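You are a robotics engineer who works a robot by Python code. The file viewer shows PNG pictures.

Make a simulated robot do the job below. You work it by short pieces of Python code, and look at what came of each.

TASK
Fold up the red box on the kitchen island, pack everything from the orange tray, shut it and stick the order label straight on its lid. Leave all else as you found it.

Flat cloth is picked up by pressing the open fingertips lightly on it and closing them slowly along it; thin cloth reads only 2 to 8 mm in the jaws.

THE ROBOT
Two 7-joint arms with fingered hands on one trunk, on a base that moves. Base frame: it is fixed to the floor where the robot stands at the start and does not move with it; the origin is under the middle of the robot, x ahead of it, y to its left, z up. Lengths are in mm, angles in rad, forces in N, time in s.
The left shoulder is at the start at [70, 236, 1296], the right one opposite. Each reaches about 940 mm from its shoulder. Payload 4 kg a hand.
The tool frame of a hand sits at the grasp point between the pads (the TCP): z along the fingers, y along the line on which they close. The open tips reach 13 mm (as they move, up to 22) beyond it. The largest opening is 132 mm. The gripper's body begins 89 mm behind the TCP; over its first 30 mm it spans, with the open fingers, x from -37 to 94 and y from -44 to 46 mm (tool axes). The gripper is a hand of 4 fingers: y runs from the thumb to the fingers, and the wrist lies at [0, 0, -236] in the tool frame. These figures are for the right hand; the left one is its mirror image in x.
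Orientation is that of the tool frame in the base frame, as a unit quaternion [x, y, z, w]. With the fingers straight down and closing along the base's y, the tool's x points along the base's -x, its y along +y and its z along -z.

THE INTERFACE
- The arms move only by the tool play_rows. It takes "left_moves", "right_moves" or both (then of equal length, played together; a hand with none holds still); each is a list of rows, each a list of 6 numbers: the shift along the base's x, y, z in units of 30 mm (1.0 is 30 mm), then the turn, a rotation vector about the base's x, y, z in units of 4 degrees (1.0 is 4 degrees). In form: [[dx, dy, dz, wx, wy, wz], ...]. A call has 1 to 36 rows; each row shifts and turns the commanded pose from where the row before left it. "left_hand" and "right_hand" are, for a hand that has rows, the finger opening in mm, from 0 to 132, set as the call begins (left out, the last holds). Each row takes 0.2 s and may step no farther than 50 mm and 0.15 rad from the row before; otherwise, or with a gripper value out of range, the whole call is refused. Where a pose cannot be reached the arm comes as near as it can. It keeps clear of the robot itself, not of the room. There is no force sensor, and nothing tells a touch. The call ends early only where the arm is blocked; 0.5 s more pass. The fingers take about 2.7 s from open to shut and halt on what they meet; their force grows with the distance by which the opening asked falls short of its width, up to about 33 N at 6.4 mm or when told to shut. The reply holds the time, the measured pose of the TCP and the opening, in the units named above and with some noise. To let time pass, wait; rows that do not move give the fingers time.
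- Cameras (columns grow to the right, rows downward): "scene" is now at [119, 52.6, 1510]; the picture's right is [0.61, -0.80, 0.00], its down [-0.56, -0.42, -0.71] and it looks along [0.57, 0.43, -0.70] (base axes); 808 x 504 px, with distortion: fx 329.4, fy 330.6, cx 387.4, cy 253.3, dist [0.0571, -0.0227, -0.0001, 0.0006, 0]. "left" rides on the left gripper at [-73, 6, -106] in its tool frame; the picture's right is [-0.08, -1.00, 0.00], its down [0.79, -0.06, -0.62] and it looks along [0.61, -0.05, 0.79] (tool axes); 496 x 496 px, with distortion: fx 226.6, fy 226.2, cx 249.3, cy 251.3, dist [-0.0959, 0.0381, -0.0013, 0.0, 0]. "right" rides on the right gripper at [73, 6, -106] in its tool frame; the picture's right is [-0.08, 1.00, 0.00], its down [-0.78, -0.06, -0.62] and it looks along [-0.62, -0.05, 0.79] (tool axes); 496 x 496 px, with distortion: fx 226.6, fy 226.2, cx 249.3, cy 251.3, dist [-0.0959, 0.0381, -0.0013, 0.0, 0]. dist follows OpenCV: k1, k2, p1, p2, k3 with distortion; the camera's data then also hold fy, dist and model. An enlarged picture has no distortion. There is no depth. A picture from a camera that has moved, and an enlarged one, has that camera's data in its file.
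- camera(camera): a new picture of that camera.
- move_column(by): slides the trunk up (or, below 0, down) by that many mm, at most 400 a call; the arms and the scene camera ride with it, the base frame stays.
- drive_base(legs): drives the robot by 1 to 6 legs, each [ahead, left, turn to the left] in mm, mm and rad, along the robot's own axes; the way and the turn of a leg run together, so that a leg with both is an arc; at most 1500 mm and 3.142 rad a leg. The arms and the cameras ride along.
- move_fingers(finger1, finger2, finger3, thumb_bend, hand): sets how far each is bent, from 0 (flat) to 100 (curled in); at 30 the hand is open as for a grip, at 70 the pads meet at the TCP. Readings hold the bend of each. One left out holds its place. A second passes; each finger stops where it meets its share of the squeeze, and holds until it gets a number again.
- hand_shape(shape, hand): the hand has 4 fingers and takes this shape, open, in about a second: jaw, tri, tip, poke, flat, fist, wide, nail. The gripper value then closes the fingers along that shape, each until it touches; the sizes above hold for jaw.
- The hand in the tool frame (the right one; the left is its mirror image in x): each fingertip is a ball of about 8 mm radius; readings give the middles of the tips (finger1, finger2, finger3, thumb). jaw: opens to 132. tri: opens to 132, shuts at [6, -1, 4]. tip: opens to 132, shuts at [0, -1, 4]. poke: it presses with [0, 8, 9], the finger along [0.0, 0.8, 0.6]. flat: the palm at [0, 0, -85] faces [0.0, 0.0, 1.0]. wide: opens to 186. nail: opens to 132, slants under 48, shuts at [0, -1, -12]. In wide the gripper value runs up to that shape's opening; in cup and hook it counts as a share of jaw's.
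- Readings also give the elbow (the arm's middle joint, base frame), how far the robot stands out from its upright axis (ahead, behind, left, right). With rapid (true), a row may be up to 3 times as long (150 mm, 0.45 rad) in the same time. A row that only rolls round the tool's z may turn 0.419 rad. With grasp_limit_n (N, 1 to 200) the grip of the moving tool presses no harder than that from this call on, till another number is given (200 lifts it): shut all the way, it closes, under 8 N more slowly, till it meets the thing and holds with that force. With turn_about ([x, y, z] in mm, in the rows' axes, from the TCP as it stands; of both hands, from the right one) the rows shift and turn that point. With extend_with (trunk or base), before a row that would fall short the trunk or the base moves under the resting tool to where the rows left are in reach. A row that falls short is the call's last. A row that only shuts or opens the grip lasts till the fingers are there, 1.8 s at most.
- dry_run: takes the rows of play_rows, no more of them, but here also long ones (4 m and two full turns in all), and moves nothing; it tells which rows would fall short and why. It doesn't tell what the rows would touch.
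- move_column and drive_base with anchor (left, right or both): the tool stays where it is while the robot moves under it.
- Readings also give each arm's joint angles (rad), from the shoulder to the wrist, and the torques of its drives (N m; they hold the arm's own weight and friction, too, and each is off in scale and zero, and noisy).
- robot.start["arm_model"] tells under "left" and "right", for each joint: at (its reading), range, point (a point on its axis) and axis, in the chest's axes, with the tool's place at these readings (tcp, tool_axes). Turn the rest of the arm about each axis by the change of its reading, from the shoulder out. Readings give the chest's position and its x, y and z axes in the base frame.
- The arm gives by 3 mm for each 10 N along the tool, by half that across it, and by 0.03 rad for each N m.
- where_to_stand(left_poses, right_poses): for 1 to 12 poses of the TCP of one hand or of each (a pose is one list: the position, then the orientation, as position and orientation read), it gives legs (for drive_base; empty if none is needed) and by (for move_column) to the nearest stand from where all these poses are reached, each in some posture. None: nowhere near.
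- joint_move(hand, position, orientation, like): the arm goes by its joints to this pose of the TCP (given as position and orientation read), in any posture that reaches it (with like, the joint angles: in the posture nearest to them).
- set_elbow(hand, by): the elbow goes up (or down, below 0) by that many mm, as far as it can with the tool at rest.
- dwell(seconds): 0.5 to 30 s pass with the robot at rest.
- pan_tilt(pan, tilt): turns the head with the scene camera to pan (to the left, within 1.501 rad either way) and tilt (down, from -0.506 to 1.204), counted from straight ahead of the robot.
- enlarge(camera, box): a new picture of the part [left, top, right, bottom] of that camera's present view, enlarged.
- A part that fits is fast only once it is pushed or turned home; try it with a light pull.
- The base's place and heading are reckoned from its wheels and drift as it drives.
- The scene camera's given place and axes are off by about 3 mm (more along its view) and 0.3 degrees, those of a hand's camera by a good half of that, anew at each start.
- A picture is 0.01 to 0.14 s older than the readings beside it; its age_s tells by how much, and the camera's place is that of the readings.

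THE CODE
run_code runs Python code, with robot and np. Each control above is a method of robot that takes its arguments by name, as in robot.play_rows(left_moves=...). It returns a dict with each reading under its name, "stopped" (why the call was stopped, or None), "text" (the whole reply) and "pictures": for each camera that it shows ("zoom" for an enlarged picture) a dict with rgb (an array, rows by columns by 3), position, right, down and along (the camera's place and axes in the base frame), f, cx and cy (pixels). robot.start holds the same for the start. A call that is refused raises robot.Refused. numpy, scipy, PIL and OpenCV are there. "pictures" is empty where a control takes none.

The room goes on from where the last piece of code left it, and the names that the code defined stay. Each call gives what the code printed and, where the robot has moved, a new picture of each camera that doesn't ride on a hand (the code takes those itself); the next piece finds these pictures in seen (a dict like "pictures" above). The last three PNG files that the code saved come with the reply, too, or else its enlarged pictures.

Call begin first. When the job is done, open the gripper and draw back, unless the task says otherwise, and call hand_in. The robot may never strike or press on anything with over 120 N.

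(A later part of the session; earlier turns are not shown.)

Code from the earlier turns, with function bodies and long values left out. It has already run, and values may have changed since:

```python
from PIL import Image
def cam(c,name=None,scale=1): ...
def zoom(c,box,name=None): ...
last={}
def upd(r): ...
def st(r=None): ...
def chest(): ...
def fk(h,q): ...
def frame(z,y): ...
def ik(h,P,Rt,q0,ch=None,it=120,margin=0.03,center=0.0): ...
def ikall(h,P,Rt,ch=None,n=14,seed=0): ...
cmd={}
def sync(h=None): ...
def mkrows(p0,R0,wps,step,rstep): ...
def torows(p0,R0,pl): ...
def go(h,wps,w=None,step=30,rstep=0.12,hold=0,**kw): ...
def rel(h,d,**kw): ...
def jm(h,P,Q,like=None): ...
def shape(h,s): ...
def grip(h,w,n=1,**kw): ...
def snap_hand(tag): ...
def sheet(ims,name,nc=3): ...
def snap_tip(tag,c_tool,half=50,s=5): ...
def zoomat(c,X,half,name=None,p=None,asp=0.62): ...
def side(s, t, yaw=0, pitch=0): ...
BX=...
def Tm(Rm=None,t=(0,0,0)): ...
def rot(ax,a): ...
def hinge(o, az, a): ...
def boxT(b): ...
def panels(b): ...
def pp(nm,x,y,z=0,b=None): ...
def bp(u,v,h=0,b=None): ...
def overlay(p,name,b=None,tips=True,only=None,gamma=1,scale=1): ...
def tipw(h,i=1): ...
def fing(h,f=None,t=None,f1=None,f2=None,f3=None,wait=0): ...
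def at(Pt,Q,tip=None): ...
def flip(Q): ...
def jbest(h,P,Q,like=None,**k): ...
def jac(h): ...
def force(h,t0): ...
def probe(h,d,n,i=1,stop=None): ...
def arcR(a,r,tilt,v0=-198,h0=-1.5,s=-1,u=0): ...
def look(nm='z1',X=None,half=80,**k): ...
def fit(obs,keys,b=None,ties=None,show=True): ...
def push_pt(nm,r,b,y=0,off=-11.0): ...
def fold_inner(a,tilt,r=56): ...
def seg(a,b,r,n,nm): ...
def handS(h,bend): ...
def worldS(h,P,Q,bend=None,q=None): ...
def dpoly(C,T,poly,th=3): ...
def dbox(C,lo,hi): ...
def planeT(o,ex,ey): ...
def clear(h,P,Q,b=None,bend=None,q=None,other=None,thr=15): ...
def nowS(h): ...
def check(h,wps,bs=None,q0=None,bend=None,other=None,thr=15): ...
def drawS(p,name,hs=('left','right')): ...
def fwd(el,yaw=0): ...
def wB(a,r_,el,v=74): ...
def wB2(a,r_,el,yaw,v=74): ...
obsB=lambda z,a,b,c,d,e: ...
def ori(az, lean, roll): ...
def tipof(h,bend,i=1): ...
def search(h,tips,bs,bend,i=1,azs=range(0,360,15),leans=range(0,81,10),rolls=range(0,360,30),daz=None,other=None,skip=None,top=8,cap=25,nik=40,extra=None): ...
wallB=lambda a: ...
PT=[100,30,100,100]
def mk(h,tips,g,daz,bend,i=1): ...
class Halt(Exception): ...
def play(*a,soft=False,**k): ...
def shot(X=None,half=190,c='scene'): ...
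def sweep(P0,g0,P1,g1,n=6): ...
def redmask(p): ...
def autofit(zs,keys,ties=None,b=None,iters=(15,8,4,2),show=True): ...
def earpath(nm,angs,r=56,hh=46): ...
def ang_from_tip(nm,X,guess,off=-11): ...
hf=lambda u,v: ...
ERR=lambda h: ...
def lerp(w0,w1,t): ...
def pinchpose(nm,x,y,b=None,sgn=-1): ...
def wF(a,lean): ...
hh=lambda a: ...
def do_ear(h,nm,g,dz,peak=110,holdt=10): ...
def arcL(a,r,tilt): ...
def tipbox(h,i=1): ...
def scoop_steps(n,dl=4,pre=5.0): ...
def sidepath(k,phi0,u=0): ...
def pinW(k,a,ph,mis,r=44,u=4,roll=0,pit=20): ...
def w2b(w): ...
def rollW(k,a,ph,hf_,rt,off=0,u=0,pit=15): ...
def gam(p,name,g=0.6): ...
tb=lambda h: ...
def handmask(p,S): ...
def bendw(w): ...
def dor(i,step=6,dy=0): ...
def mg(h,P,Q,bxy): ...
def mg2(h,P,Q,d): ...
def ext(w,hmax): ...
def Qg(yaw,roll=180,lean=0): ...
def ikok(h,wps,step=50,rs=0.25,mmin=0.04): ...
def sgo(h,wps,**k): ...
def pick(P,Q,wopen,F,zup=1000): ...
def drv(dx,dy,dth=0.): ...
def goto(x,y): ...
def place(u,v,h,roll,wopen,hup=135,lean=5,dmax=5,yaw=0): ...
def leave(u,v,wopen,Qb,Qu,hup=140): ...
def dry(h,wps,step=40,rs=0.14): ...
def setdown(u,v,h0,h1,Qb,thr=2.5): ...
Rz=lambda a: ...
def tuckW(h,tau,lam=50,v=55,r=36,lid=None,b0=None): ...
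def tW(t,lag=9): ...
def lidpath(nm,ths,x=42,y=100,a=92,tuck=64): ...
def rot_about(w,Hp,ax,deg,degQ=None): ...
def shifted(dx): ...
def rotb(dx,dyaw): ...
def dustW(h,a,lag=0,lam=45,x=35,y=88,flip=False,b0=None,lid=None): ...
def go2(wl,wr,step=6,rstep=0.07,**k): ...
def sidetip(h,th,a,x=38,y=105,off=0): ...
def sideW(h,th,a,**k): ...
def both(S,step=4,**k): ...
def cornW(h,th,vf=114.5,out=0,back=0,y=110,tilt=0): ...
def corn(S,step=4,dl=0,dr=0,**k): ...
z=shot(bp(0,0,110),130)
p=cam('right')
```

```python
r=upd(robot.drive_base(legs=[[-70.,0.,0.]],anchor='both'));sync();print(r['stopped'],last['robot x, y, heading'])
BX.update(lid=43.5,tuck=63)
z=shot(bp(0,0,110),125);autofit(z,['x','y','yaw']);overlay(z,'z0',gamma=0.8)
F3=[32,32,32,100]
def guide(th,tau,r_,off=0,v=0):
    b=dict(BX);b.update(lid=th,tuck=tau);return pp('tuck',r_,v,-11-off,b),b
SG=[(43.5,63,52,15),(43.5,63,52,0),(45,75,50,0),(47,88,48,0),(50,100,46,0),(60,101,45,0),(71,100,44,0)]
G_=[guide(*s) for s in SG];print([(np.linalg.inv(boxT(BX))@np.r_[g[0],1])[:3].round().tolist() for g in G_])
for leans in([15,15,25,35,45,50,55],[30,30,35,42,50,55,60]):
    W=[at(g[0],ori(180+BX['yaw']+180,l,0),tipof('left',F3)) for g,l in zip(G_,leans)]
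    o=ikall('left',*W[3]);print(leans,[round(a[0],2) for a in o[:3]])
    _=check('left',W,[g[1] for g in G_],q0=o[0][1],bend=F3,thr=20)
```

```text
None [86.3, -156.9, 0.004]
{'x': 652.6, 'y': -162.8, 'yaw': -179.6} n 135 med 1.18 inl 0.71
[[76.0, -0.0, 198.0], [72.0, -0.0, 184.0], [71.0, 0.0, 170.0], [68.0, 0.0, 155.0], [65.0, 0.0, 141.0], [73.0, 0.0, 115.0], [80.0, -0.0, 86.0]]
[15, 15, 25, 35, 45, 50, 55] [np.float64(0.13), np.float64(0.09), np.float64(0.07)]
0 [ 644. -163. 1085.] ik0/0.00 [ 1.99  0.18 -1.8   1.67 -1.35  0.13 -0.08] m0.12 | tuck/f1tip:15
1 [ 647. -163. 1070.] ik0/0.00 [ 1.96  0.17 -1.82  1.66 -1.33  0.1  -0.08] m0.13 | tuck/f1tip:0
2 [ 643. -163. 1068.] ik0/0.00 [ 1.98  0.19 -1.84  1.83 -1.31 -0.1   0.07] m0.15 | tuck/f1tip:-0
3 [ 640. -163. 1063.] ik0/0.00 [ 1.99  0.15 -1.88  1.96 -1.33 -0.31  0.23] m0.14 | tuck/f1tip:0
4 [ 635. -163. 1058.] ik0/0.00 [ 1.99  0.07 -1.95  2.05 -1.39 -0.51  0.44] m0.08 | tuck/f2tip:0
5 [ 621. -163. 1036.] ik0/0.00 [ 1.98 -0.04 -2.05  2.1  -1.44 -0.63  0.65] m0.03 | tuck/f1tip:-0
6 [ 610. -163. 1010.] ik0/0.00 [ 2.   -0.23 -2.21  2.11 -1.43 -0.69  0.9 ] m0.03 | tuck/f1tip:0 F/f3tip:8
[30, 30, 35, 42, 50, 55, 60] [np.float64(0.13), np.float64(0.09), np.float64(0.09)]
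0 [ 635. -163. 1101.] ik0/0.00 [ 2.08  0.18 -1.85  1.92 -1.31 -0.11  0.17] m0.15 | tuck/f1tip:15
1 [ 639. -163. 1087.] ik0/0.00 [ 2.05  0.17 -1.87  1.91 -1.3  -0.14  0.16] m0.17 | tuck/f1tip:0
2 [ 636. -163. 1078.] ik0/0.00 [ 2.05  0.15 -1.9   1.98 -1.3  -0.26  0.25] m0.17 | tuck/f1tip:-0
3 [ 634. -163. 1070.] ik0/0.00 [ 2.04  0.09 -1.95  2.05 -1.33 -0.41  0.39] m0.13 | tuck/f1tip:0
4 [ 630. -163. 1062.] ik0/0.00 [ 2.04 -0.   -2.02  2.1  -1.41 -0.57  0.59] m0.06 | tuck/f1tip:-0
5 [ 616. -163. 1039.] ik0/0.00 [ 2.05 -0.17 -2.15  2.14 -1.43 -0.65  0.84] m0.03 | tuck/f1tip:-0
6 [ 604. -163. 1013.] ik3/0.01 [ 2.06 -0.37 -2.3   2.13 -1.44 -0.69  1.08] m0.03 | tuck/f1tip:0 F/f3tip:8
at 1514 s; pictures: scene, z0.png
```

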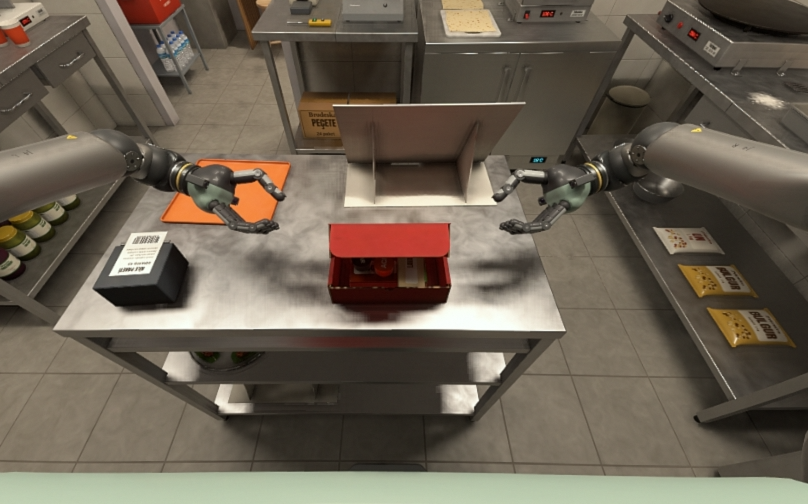

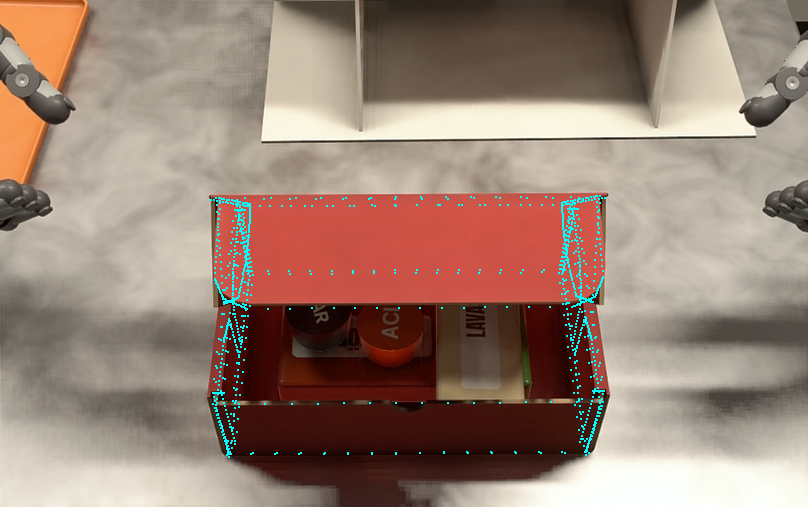

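```python
sgo('left',(np.array([660,40,1120.]),ori(110,45,-70)),step=20,w=132,quiet=True)
sgo('right',(np.array([600,-430,1030.]),ori(265,84,90)),step=20,quiet=True)
r=upd(robot.drive_base(legs=[[0.,-140.,0.]],anchor='both'));sync();print(r['stopped'],last['robot x, y, heading'])
fing('left',f=32,t=100,wait=1)
z=shot(bp(0,0,110),125);autofit(z,['x','y','yaw']);overlay(z,'z0',gamma=0.8)
p=cam('right');overlay(p,'z1',gamma=0.7)
G_=[guide(*s) for s in SG];leans=[-10,-10,2,16,30,40,49]
WG=[at(g[0],ori(180+BX['yaw']+180,l,0),tipof('left',F3)) for g,l in zip(G_,leans)]
o=ikall('left',*WG[3]);print(leans,[round(a[0],2) for a in o[:3]])
_=check('left',WG,[g[1] for g in G_],q0=o[0][1],bend=F3,thr=20)
```

```text
None [86.9, -302.6, -0.002]
left bend [32.0, 32.0, 32.0, 100.0] [[-23.1, 71.0, 4.4], [-0.1, 70.7, 4.8], [22.9, 70.9, 5.2], [-0.3, 27.4, -36.6]]
{'x': 653.8, 'y': -163.4, 'yaw': -180.2} n 204 med 1.01 inl 0.86
[-10, -10, 2, 16, 30, 40, 49] [np.float64(0.12), np.float64(0.09), np.float64(0.08)]
0 [ 648. -163. 1054.] ik0/0.00 [ 1.96  0.31 -2.03  1.36 -1.43  0.58 -0.62] m0.03 | tuck/f1tip:15
1 [ 652. -163. 1040.] ik0/0.00 [ 1.94  0.31 -2.04  1.34 -1.41  0.56 -0.62] m0.05 | tuck/f1tip:-0 lid/thd:18
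2 [ 653. -163. 1041.] ik0/0.00 [ 1.96  0.44 -1.97  1.62 -1.31  0.31 -0.42] m0.16 | tuck/f3tip:0 lid/thd:19
3 [ 652. -163. 1043.] ik0/0.00 [ 1.99  0.54 -1.96  1.88 -1.23  0.02 -0.25] m0.23 | tuck/f1tip:-0 lid/thd:19
4 [ 648. -163. 1044.] ik0/0.00 [ 2.    0.59 -1.99  2.1  -1.19 -0.3  -0.1 ] m0.27 | tuck/f1tip:-0
5 [ 631. -163. 1028.] ik0/0.00 [ 1.96  0.57 -2.05  2.25 -1.2  -0.6   0.07] m0.26 | tuck/f3tip:0
6 [ 617. -163. 1006.] ik0/0.00 [ 1.89  0.46 -2.15  2.33 -1.29 -0.91  0.31] m0.17 | tuck/f2tip:-0 F/f3tip:8
at 1524 s; pictures: scene, z0.png, z1.png
```

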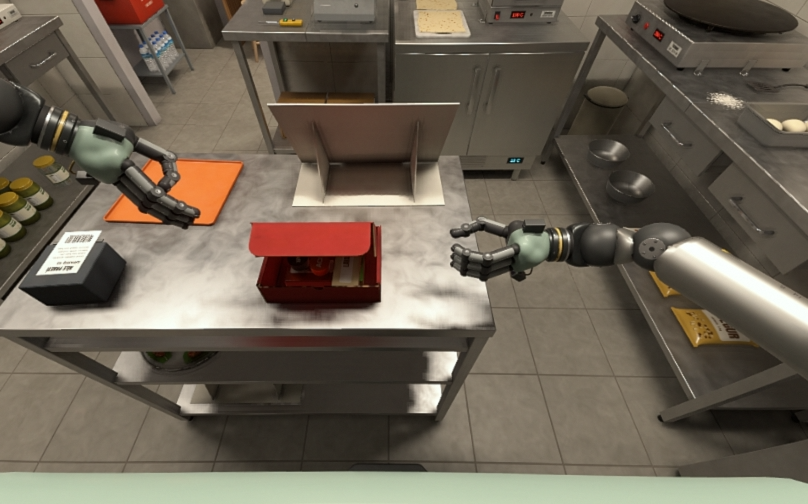

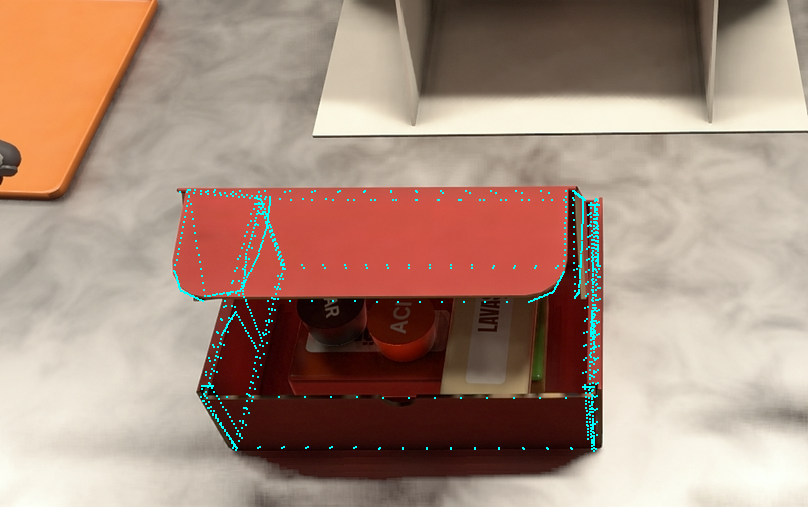

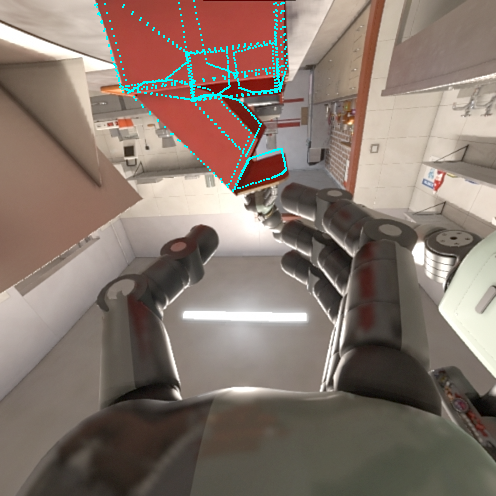

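```python
leans=[-3,-3,5,17,30,40,49]
WG=[at(g[0],ori(180+BX['yaw']+180,l,0),tipof('left',F3)) for g,l in zip(G_,leans)]
A=[(np.array([645,-80,1110.]),ori(160,15,-10)),(WG[0][0]+[0,0,25],ori(180,3,0)),WG[0]]
_=check('left',mkrows(*cmd['left'],A,60,0.5),bend=F3,thr=20)
r=dry('left',A+WG[1:],step=40,rs=0.2);assert 'every row' in r['text']
go('left',A[:2],step=20,rstep=0.12,quiet=True);sync('left')
go('left',A[2],step=10,quiet=True);t0l=np.array(last['left_joint torques'])
go('left',WG[1:4],step=4,rstep=0.05,quiet=True);print(tb('left'),force('left',t0l).round(1),last['left_bend'])
def sidev(n='z1'):
    z=zoom('right',[110,20,330,240]);z['rgb']=np.ascontiguousarray(z['rgb']);overlay(z,n,gamma=0.7)
    im=Image.open(n+'.png').rotate(180);im.save(n+'.png');return z
BX.update(lid=47,tuck=88);sidev()
z=shot(bp(0,0,110),125);overlay(z,'z0',gamma=0.8)
```

```text
0 [ 654.  -22. 1115.] ik0/0.00 [ 1.96  1.12 -1.77  1.78 -1.21  0.36 -0.89] m0.25 | 
1 [ 645.  -80. 1110.] ik0/0.00 [ 2.02  0.83 -1.79  1.89 -1.38  0.15 -0.67] m0.08 | 
2 [ 647. -122. 1099.] ik0/0.00 [ 1.99  0.65 -1.79  1.78 -1.43  0.21 -0.54] m0.04 | 
3 [ 649. -163. 1088.] ik0/0.00 [ 1.99  0.47 -1.86  1.63 -1.44  0.32 -0.44] m0.03 | 
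4 [ 649. -163. 1063.] ik0/0.00 [ 1.95  0.41 -1.91  1.51 -1.44  0.4  -0.52] m0.03 | tuck/f2tip:15
16 every row is in reach
left fingertips at the last pose, as now bent (base frame): [[574.0, -140.0, 950.0], [574.0, -163.0, 950.0], [574.0, -186.0, 950.0], [571.0, -163.0, 1010.0]]
[array([ 68.3, -21.8, 156.2]), array([ 67.8,   0.9, 156.2]), array([ 67.3,  24.6, 157.2]), array([ 39.5,   1. , 214.3])] [-4.2  2.6  5. ] [32.0, 32.0, 33.0, 100.0]
at 1531 s; pictures: scene, z1.png, z0.png
```

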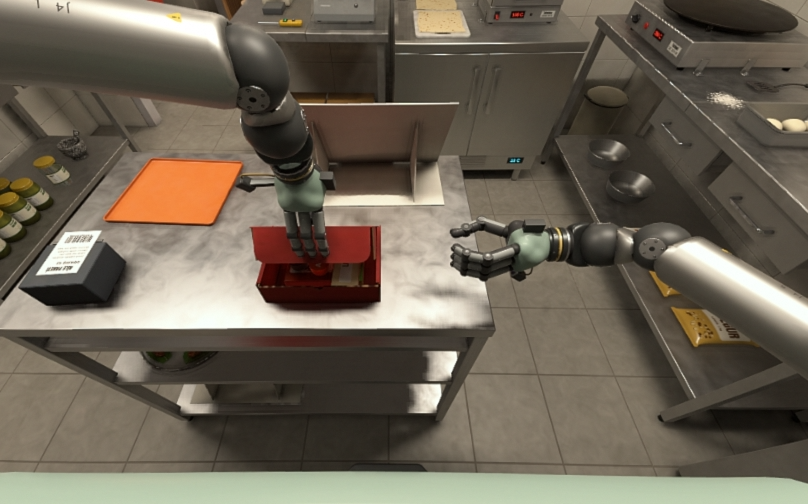

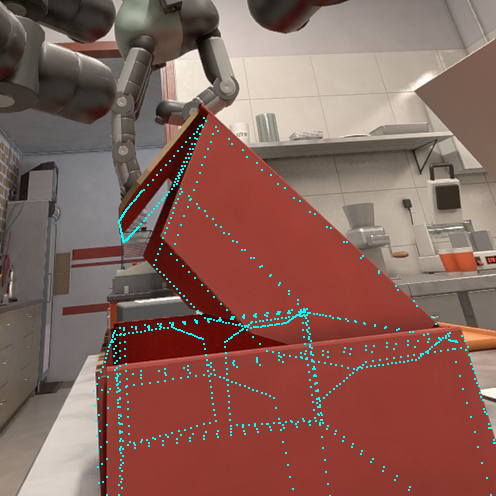

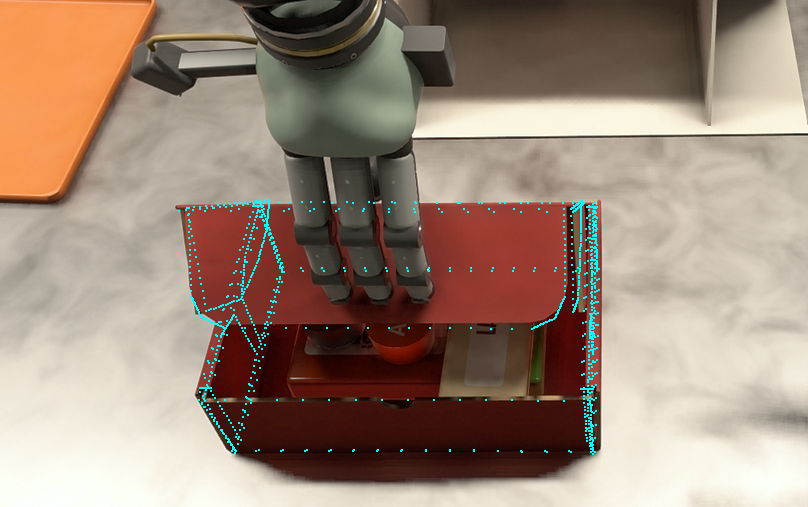

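```python
go('left',WG[4:6],step=4,rstep=0.05,quiet=True);print(tb('left')[1],force('left',t0l).round(1),last['left_bend'])
BX.update(lid=60,tuck=101);sidev()
z=shot(bp(0,0,110),125);overlay(z,'z0',gamma=0.8)
```

```text
[ 73.    1.1 116.2] [-1.9  3.2 10.2] [33.0, 33.0, 33.0, 100.0]
at 1534 s; pictures: scene, z1.png, z0.png
```

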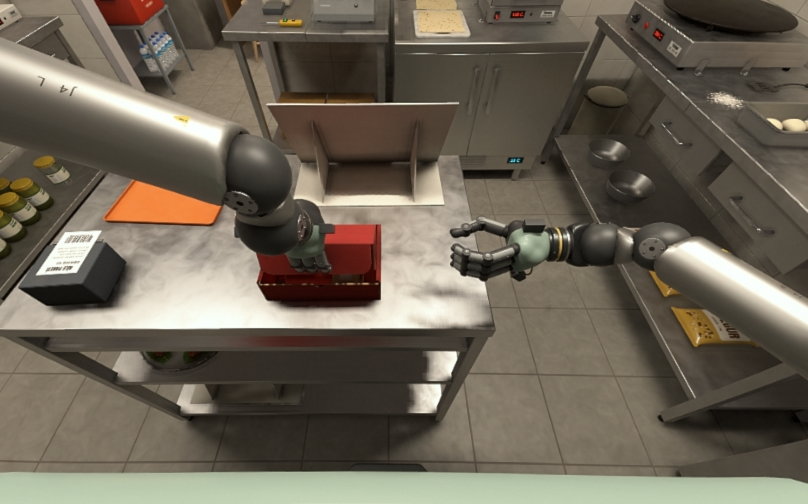

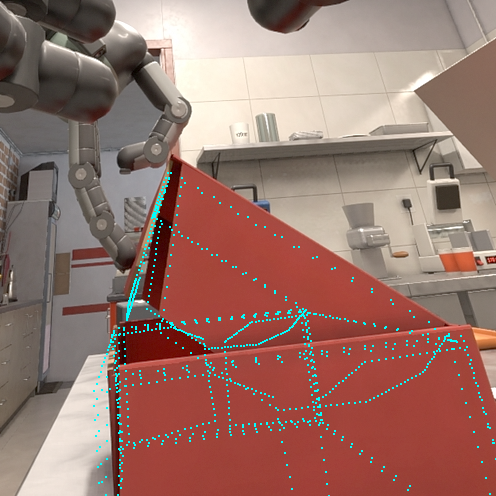

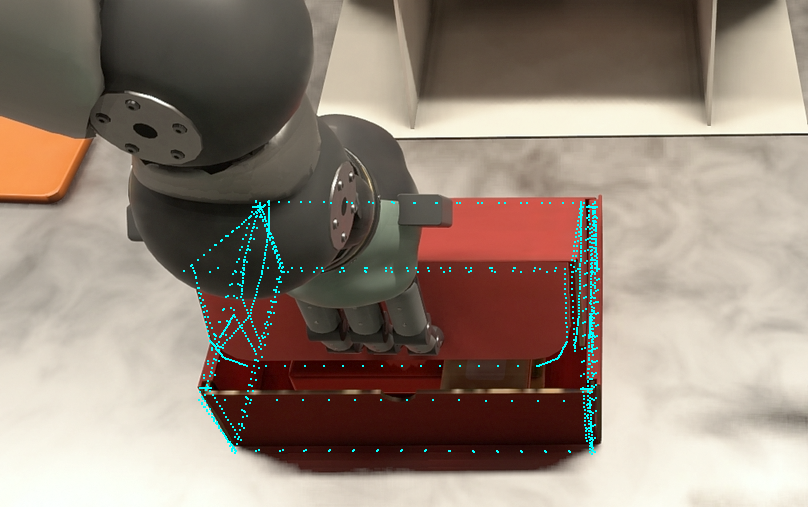

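```python
BX['x']+=5.5
def gW(th,tau,r_,l):
    return at(guide(th,tau,r_)[0],ori(180+BX['yaw']+180,l,0),tipof('left',F3))
print(cmd['left'][0],gW(67,99,44,45)[0])
go('left',gW(67,99,44,45),step=3,rstep=0.04,quiet=True);print(tb('left')[1],force('left',t0l).round(1),last['left_bend'])
BX.update(lid=66,tuck=99);sidev()
z=shot(bp(60,0,80),80);overlay(z,'z0',gamma=0.7)
```

```text
[ 631.297 -163.32  1027.968] [ 626.986 -163.292 1014.655]
[78.   1.  98.5] [1.1 1.5 7. ] [33.0, 33.0, 33.0, 100.0]
at 1535 s; pictures: scene, z1.png, z0.png
```

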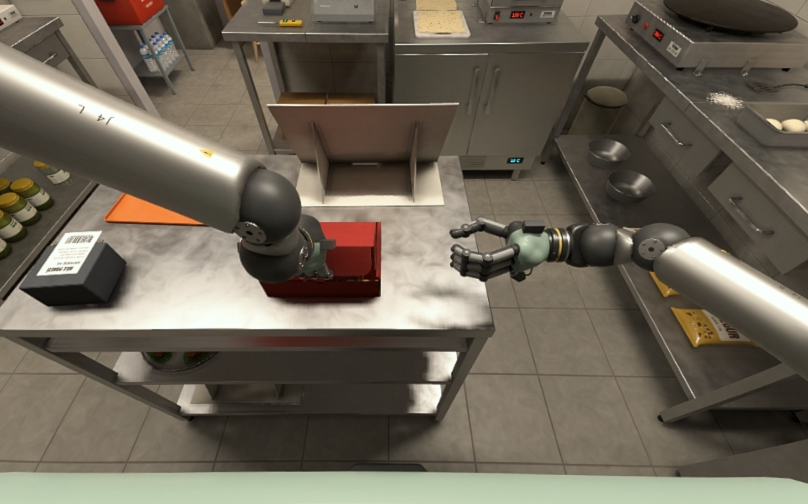

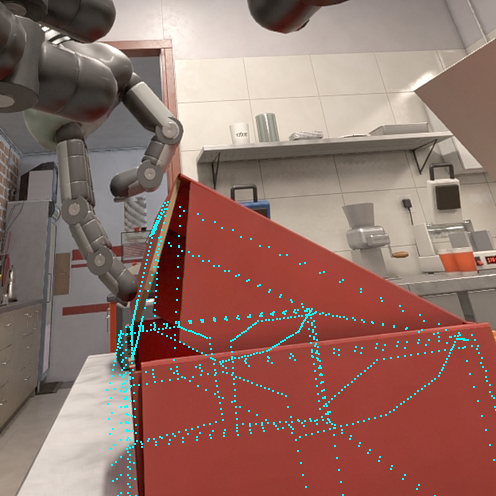

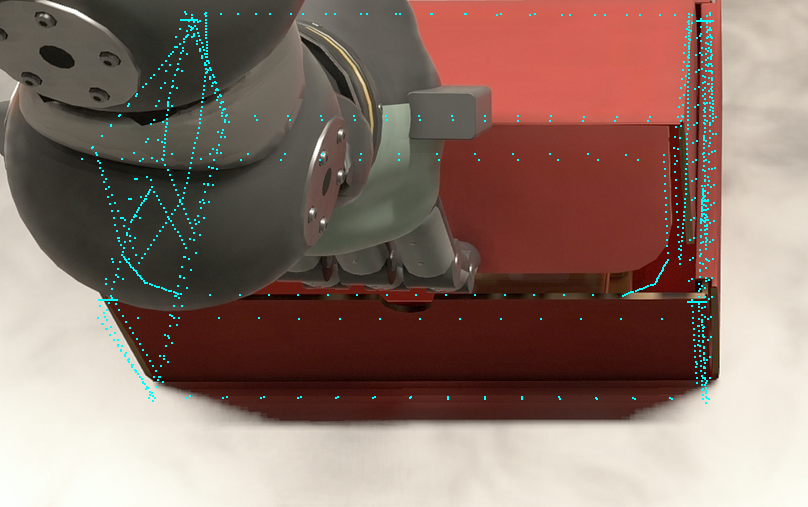

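```python
BX.update(x=BX['x']+9,lid=61,tuck=95)
z=shot(bp(0,0,80),110);autofit(z,['x','y','yaw']);overlay(z,'z0',gamma=0.7);sidev()
grip('right',132,n=8,quiet=True);fing('right',f1=100,f2=30,f3=100,t=100,wait=1.5)
def lidtip(th,y=58,v=25,off=0):
    b=dict(BX);b['lid']=th;T=panels(b)['lid'][0];s=-np.sign(T[1,1]);return (T@np.array([y,s*v,-11-off,1]))[:3],b
LB=[lidtip(61,off=20),lidtip(61),lidtip(75),lidtip(90)]
o=search('right',[l[0] for l in LB],[l[1] for l in LB],PT,azs=range(250,291,10),leans=(40,50,60,70),rolls=(0,30,60,90,120),other=nowS('left'),top=6)
print(last['right_joint angles'])
```

```text
{'x': 665.7, 'y': -165.1, 'yaw': -180.1} n 73 med 0.47 inl 1.0
right bend [90.0, 30.0, 90.0, 100.0] [[23.0, -22.3, -24.5], [0.1, 73.9, 4.5], [-22.9, -22.2, -24.8], [0.1, 27.0, -36.8]]
((270, 40, 30), np.float64(18.7), np.float64(0.37), array([ 1.49,  0.04, -1.55,  0.9 , -0.99,  0.37, -1.67]))
((270, 40, 60), np.float64(18.6), np.float64(0.37), array([ 1.64,  0.02, -2.04,  0.9 , -0.52,  0.67, -0.81]))
((280, 40, 0), np.float64(18.3), np.float64(0.42), array([ 1.57,  0.07, -1.69,  1.05, -0.9 ,  0.51, -2.16]))
((280, 50, 30), np.float64(18.2), np.float64(0.37), array([ 1.48,  0.04, -1.62,  0.79, -0.91,  0.67, -1.84]))
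((290, 50, 0), np.float64(18.1), np.float64(0.43), array([ 1.56,  0.08, -1.78,  0.95, -0.79,  0.82, -2.31]))
((260, 40, 30), np.float64(17.8), np.float64(0.47), array([ 1.72,  0.1 , -2.04,  1.18, -0.46,  0.42, -1.06]))
[0.604, 1.059, -0.862, 1.735, -0.578, 0.789, -0.801]
at 1542 s; pictures: scene, z0.png, z1.png
```

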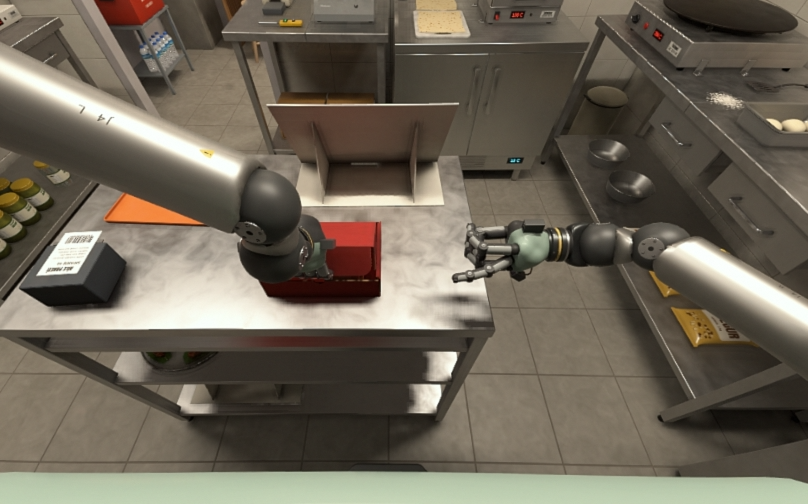

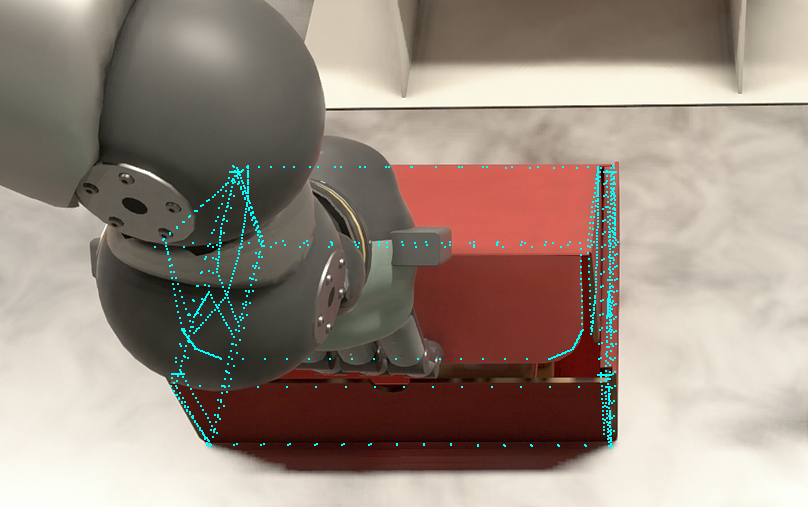

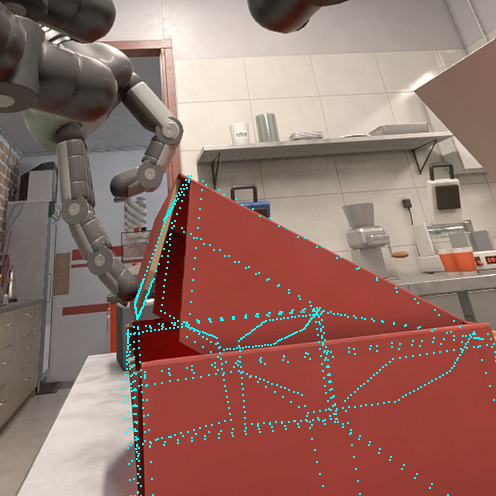

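```python
BX.update(lid=63,tuck=94)
gB=(265,50,70);QB=ori(*gB);tpr=tipof('right',PT)
def BW(th,off=0,y=58): return at(lidtip(th,y=y,off=off)[0],QB,tpr)
A=[(np.array([690,-400,1070.]),ori(265,62,80)),(BW(63,35)[0]+[0,-60,15],QB),BW(63,35),BW(63,10)]
_=check('right',mkrows(*cmd['right'],A,60,0.5),bend=PT,other=nowS('left'),thr=30)
_=check('right',[BW(75),BW(90)],[lidtip(75)[1],lidtip(90)[1]],bend=PT,other=nowS('left'),thr=30)
r=dry('right',A+[BW(63),BW(90)]);assert 'every row' in r['text']
```

```text
0 [ 644. -415. 1050.] ik0/0.00 [ 0.89  0.97 -0.96  1.66 -0.8   0.64 -0.86] m0.67 | 
1 [ 690. -400. 1070.] ik0/0.00 [ 1.15  0.84 -1.07  1.53 -0.99  0.52 -0.92] m0.47 | 
2 [ 715. -361. 1062.] ik0/0.00 [ 1.22  0.71 -1.13  1.42 -1.02  0.46 -0.96] m0.45 | 
3 [ 740. -322. 1055.] ik0/0.00 [ 1.29  0.57 -1.2   1.28 -1.03  0.43 -1.01] m0.44 | 
4 [ 764. -283. 1047.] ik0/0.00 [ 1.36  0.42 -1.28  1.1  -1.03  0.42 -1.07] m0.43 | 
5 [ 789. -244. 1040.] ik0/0.00 [ 1.44  0.24 -1.37  0.87 -1.03  0.45 -1.14] m0.44 | 
6 [ 789. -214. 1032.] ik0/0.00 [ 1.43  0.17 -1.39  0.81 -1.    0.44 -1.13] m0.46 | 
7 [ 789. -184. 1025.] ik0/0.00 [ 1.43  0.09 -1.41  0.73 -0.97  0.44 -1.12] m0.49 | 
8 [ 777. -184. 1003.] ik0/0.00 [ 1.37  0.13 -1.38  0.82 -0.95  0.38 -1.12] m0.51 | lid/f2tip:10
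0 [ 765. -184.  984.] ik0/0.00 [ 1.32  0.16 -1.35  0.88 -0.94  0.33 -1.13] m0.52 | lid/f2tip:-0 lid/f2m:16
1 [ 760. -184.  969.] ik0/0.00 [ 1.29  0.17 -1.35  0.9  -0.92  0.32 -1.13] m0.54 | lid/f2tip:-0 lid/f2m:15 B/f1p:29
13 every row is in reach
right fingertips at the last pose, as now bent (base frame): [[787.0, -213.0, 973.0], [690.0, -190.0, 946.0], [774.0, -184.0, 1006.0], [732.0, -216.0, 986.0]]
at 1542 s; pictures: scene
```

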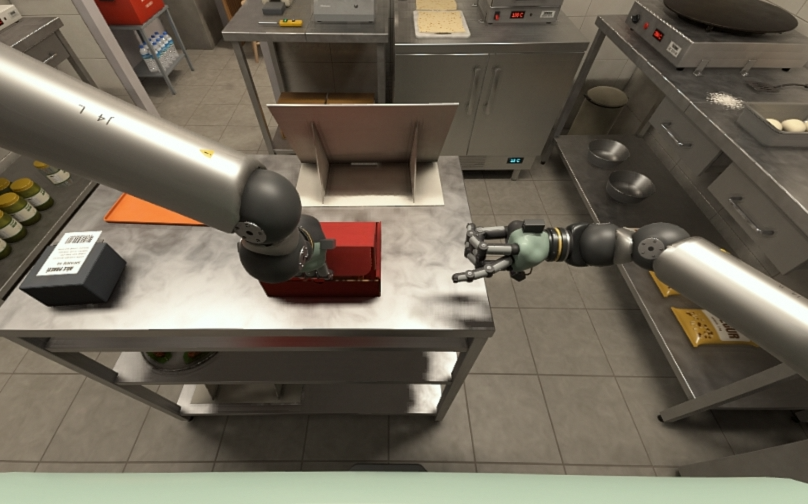

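```python
go('right',A[:3],step=22,rstep=0.12,quiet=True);sync('right')
go('right',BW(63,8),step=8,quiet=True);upd(robot.dwell(seconds=0.5))
t0r=np.array(last['right_joint torques'])
for o_ in (5,2,0,-2):
    go('right',BW(63,o_),step=2,quiet=True);F=force('right',t0r);print(o_,tb('right')[1],F.round(1),last['right_bend'][1])
    if F[2]>3:break
z=shot(bp(60,20,80),70);overlay(z,'z0',gamma=0.7);print(tb('left')[1])
```

```text
5 [-34.6  24.7 114.1] [1.1 0.5 0.1] 30.0
2 [-34.8  24.4 112.8] [ 1.9 -0.7  2.7] 31.0
0 [-35.4  24.2 111.6] [5.6 2.3 2.4] 30.0
-2 [-33.6  25.2 110.1] [3.1 1.5 3. ] 28.0
[85.5 -3.8 96.1]
at 1552 s; pictures: scene, z0.png
```

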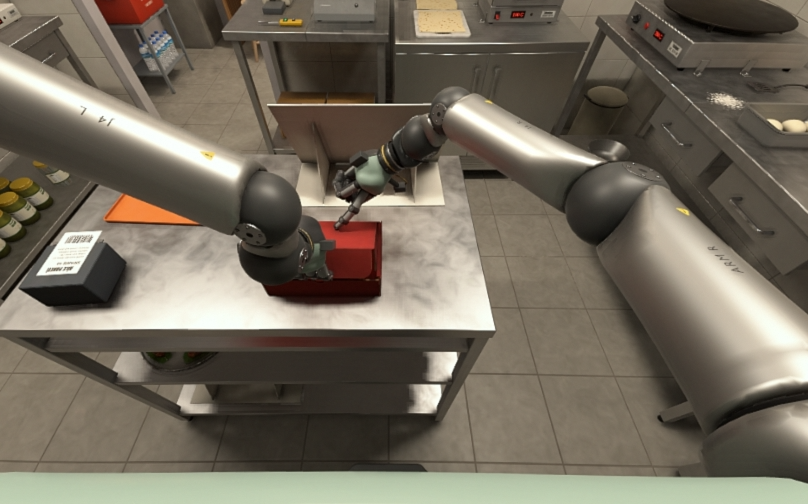

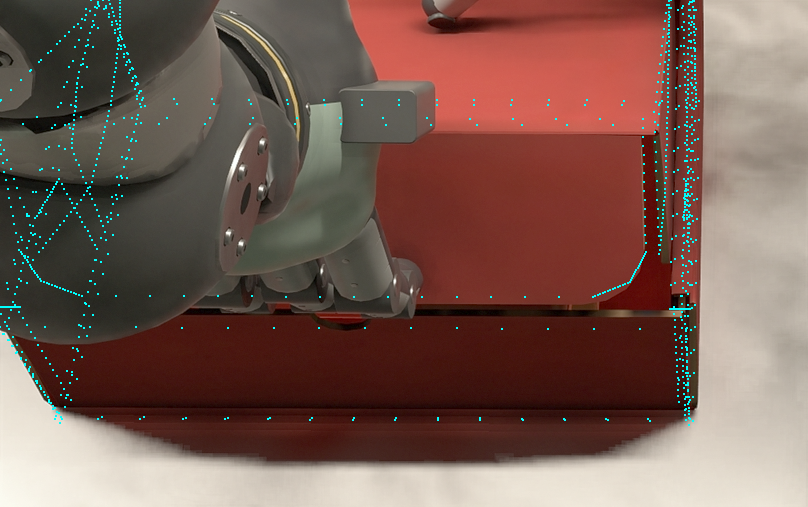

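```python
for k in range(2):
    rel('left',[5,0,0.5],step=2.5,quiet=True)
    z=zoomat('scene',bp(80,70,76),28);gam(z,'z%d'%k,0.6);print(tb('left')[1],tb('right')[1],force('right',t0r).round(1))
p=cam('left');gam(p,'z2',0.6)
```

```text
[81.6 -3.9 98.5] [-36.8  23.  107.5] [3.5 2.  1.4]
[75.1 -3.1 97.6] [-39.7  21.7 107.7] [4.7 1.3 1.6]
at 1554 s; pictures: scene, z0.png, z1.png, z2.png
```

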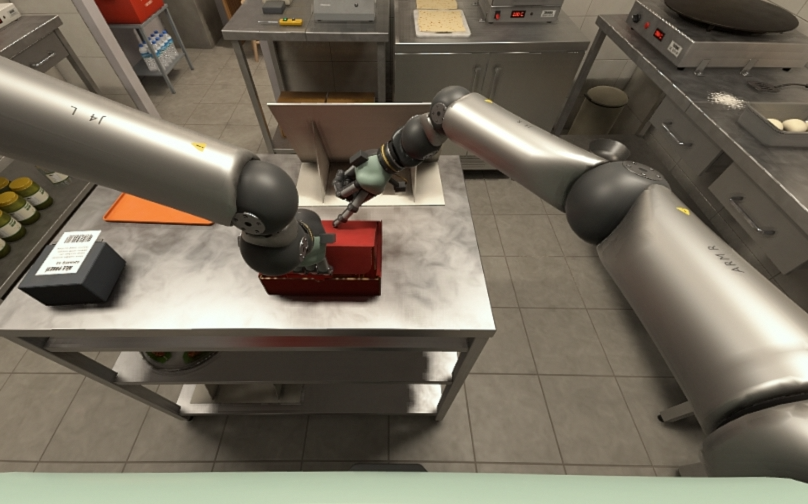

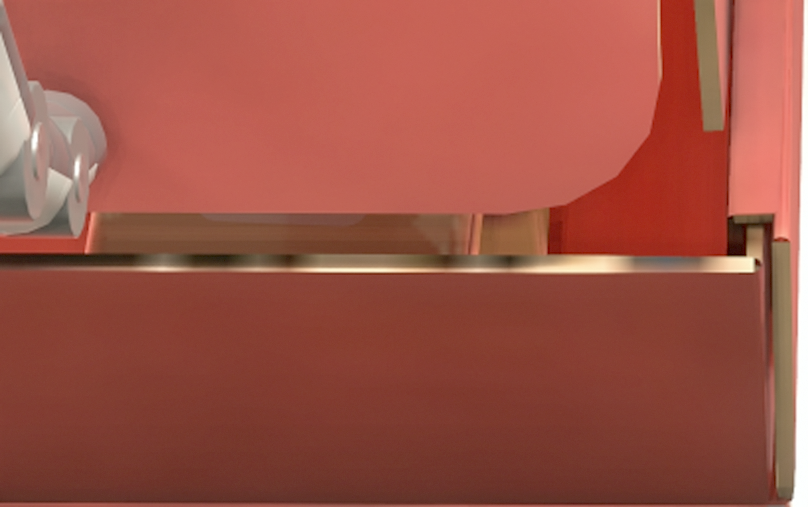

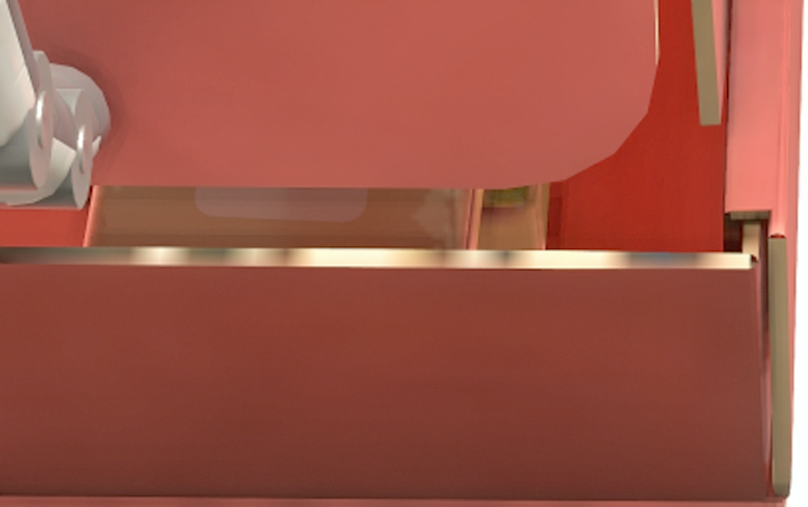

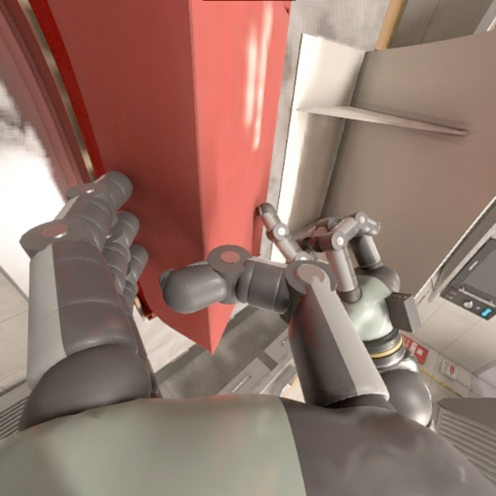

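```python
BX['x']+=5;BX.update(lid=66,tuck=100)
print(tb('left')[1],tb('right')[1],cmd['right'][0],BW(66)[0],BW(77)[0])
wl=(cmd['left'][0]+[-4,0,-7],cmd['left'][1])
go2([wl],[BW(77,-1)],step=2,quiet=True)
print(tb('left')[1],tb('right')[1],force('right',t0r).round(1),last['right_bend'])
z=zoomat('scene',bp(80,70,76),28);gam(z,'z1',0.6)
p=cam('left');gam(p,'z2',0.6)
BX.update(lid=75,tuck=98);z=shot(bp(20,0,80),100);overlay(z,'z0',gamma=0.7)
```

```text
[80.1 -3.1 97.6] [-34.7  21.7 107.7] [ 770.954 -183.848  992.452] [ 775.077 -183.846  991.742] [ 769.43  -183.833  981.993]
[83.9 -1.5 90.1] [-27.7  20.6  98. ] [ 1.2 -0.1  3.4] [100.0, 32.0, 100.0, 100.0]
at 1556 s; pictures: scene, z1.png, z2.png, z0.png
```

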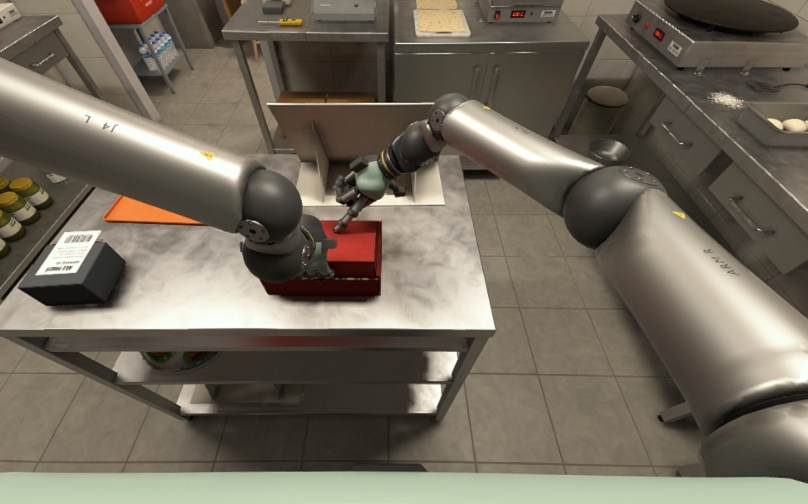

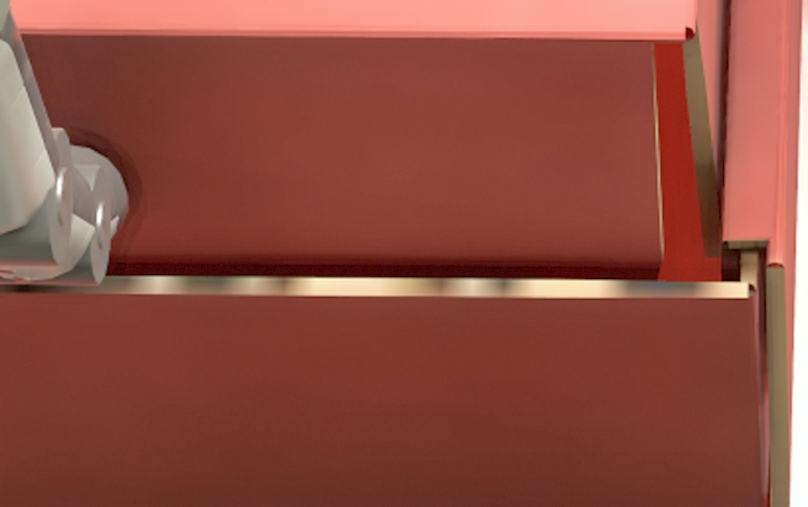

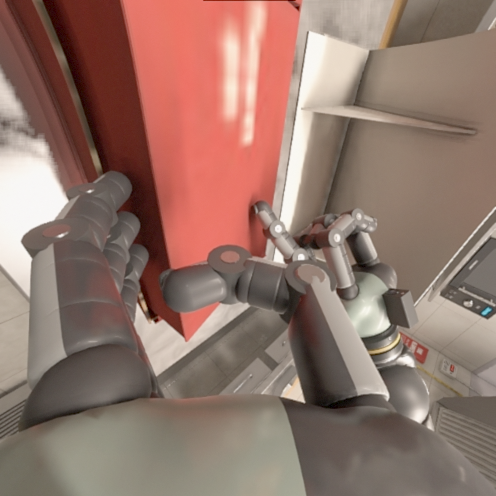

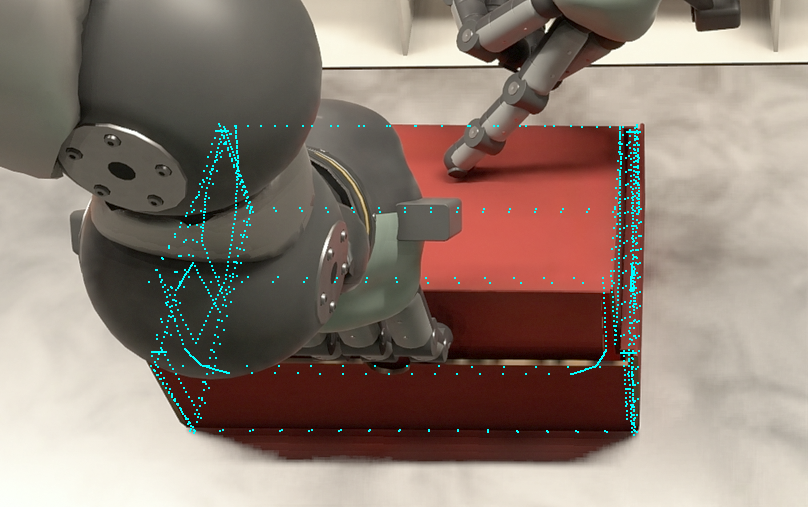

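```python
go('left',[(cmd['left'][0]+[-12,0,4],cmd['left'][1]),(cmd['left'][0]+[-20,0,45],cmd['left'][1])],step=5,quiet=True)
go('right',[BW(84,-1),BW(89,-1)],step=2,quiet=True);print(tb('right')[1],force('right',t0r).round(1))
go('left',(np.array([620,20,1080.]),ori(150,30,0)),step=20,rstep=0.12,quiet=True)
BX.update(lid=88,tuck=90);z=shot(bp(20,0,70),100);overlay(z,'z0',gamma=0.7)
z=zoomat('scene',bp(70,70,76),35);gam(z,'z1',0.6)
```

```text
[-20.1  26.1  87.5] [-0.8 -2.1  4.4]
at 1564 s; pictures: scene, z0.png, z1.png
```

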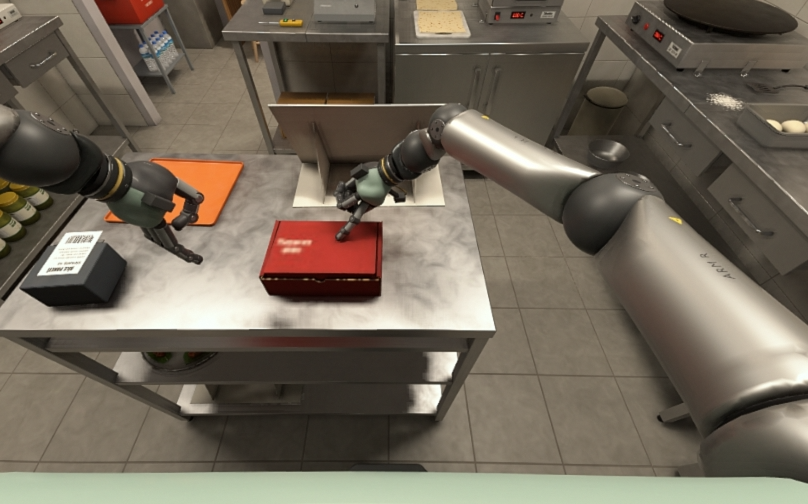

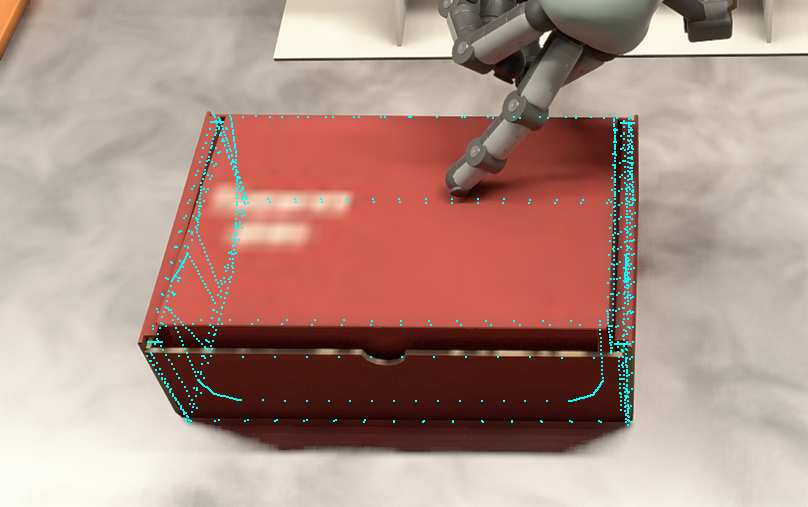

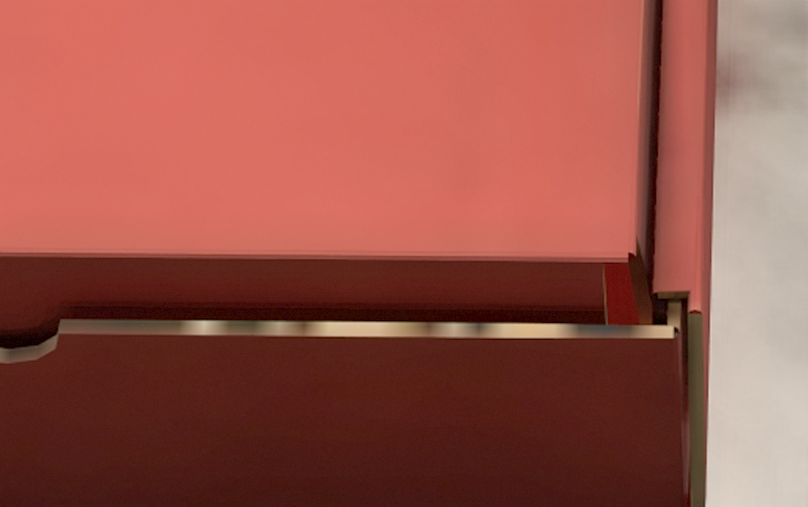

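```python
rel('right',[0,0,22],step=6,quiet=True);sync('right')
z=zoomat('scene',bp(70,70,76),35);gam(z,'z0',0.6)
QB=ori(262,42,70)
go('right',[at(bp(45,5,112),QB,tpr),at(bp(48,0,98),QB,tpr)],step=10,quiet=True);upd(robot.dwell(seconds=0.5))
t0r=np.array(last['right_joint torques'])
for h_ in range(95,62,-3):
    go('right',at(bp(48,0,h_),QB,tpr),step=2,quiet=True);F=force('right',t0r);print(h_,tb('right')[1],F.round(1),last['right_bend'][1])
    if F[2]>12:break
z=zoomat('scene',bp(70,70,76),35);gam(z,'z1',0.6)
z=shot(bp(20,0,70),100);gam(z,'z2',0.7)
```

```text
95 [47.1 -1.9 94. ] [-0.8 -0.4  0.9] 30.0
92 [47.  -0.  90.9] [-1.  -1.5  1.4] 30.0
89 [46.7 -0.2 87.6] [-1.3 -2.4  4. ] 30.0
86 [51.4  2.3 85.4] [-0.3 -0.7  1.1] 26.0
83 [46.6 -0.1 82.7] [-1.6 -1.2  2.6] 31.0
80 [53.3  3.2 82.5] [-0.2 -0.7  2. ] 24.0
77 [49.   0.1 77.9] [-0.9 -1.3  1.9] 28.0
74 [49.6  0.5 77.9] [-1.3 -4.4  6.6] 28.0
71 [50.5  1.3 76.7] [ 0.6 -3.  10.3] 28.0
68 [48.9  0.1 77. ] [-0.2 -3.7 13.5] 28.0
at 1578 s; pictures: scene, z0.png, z1.png, z2.png
```

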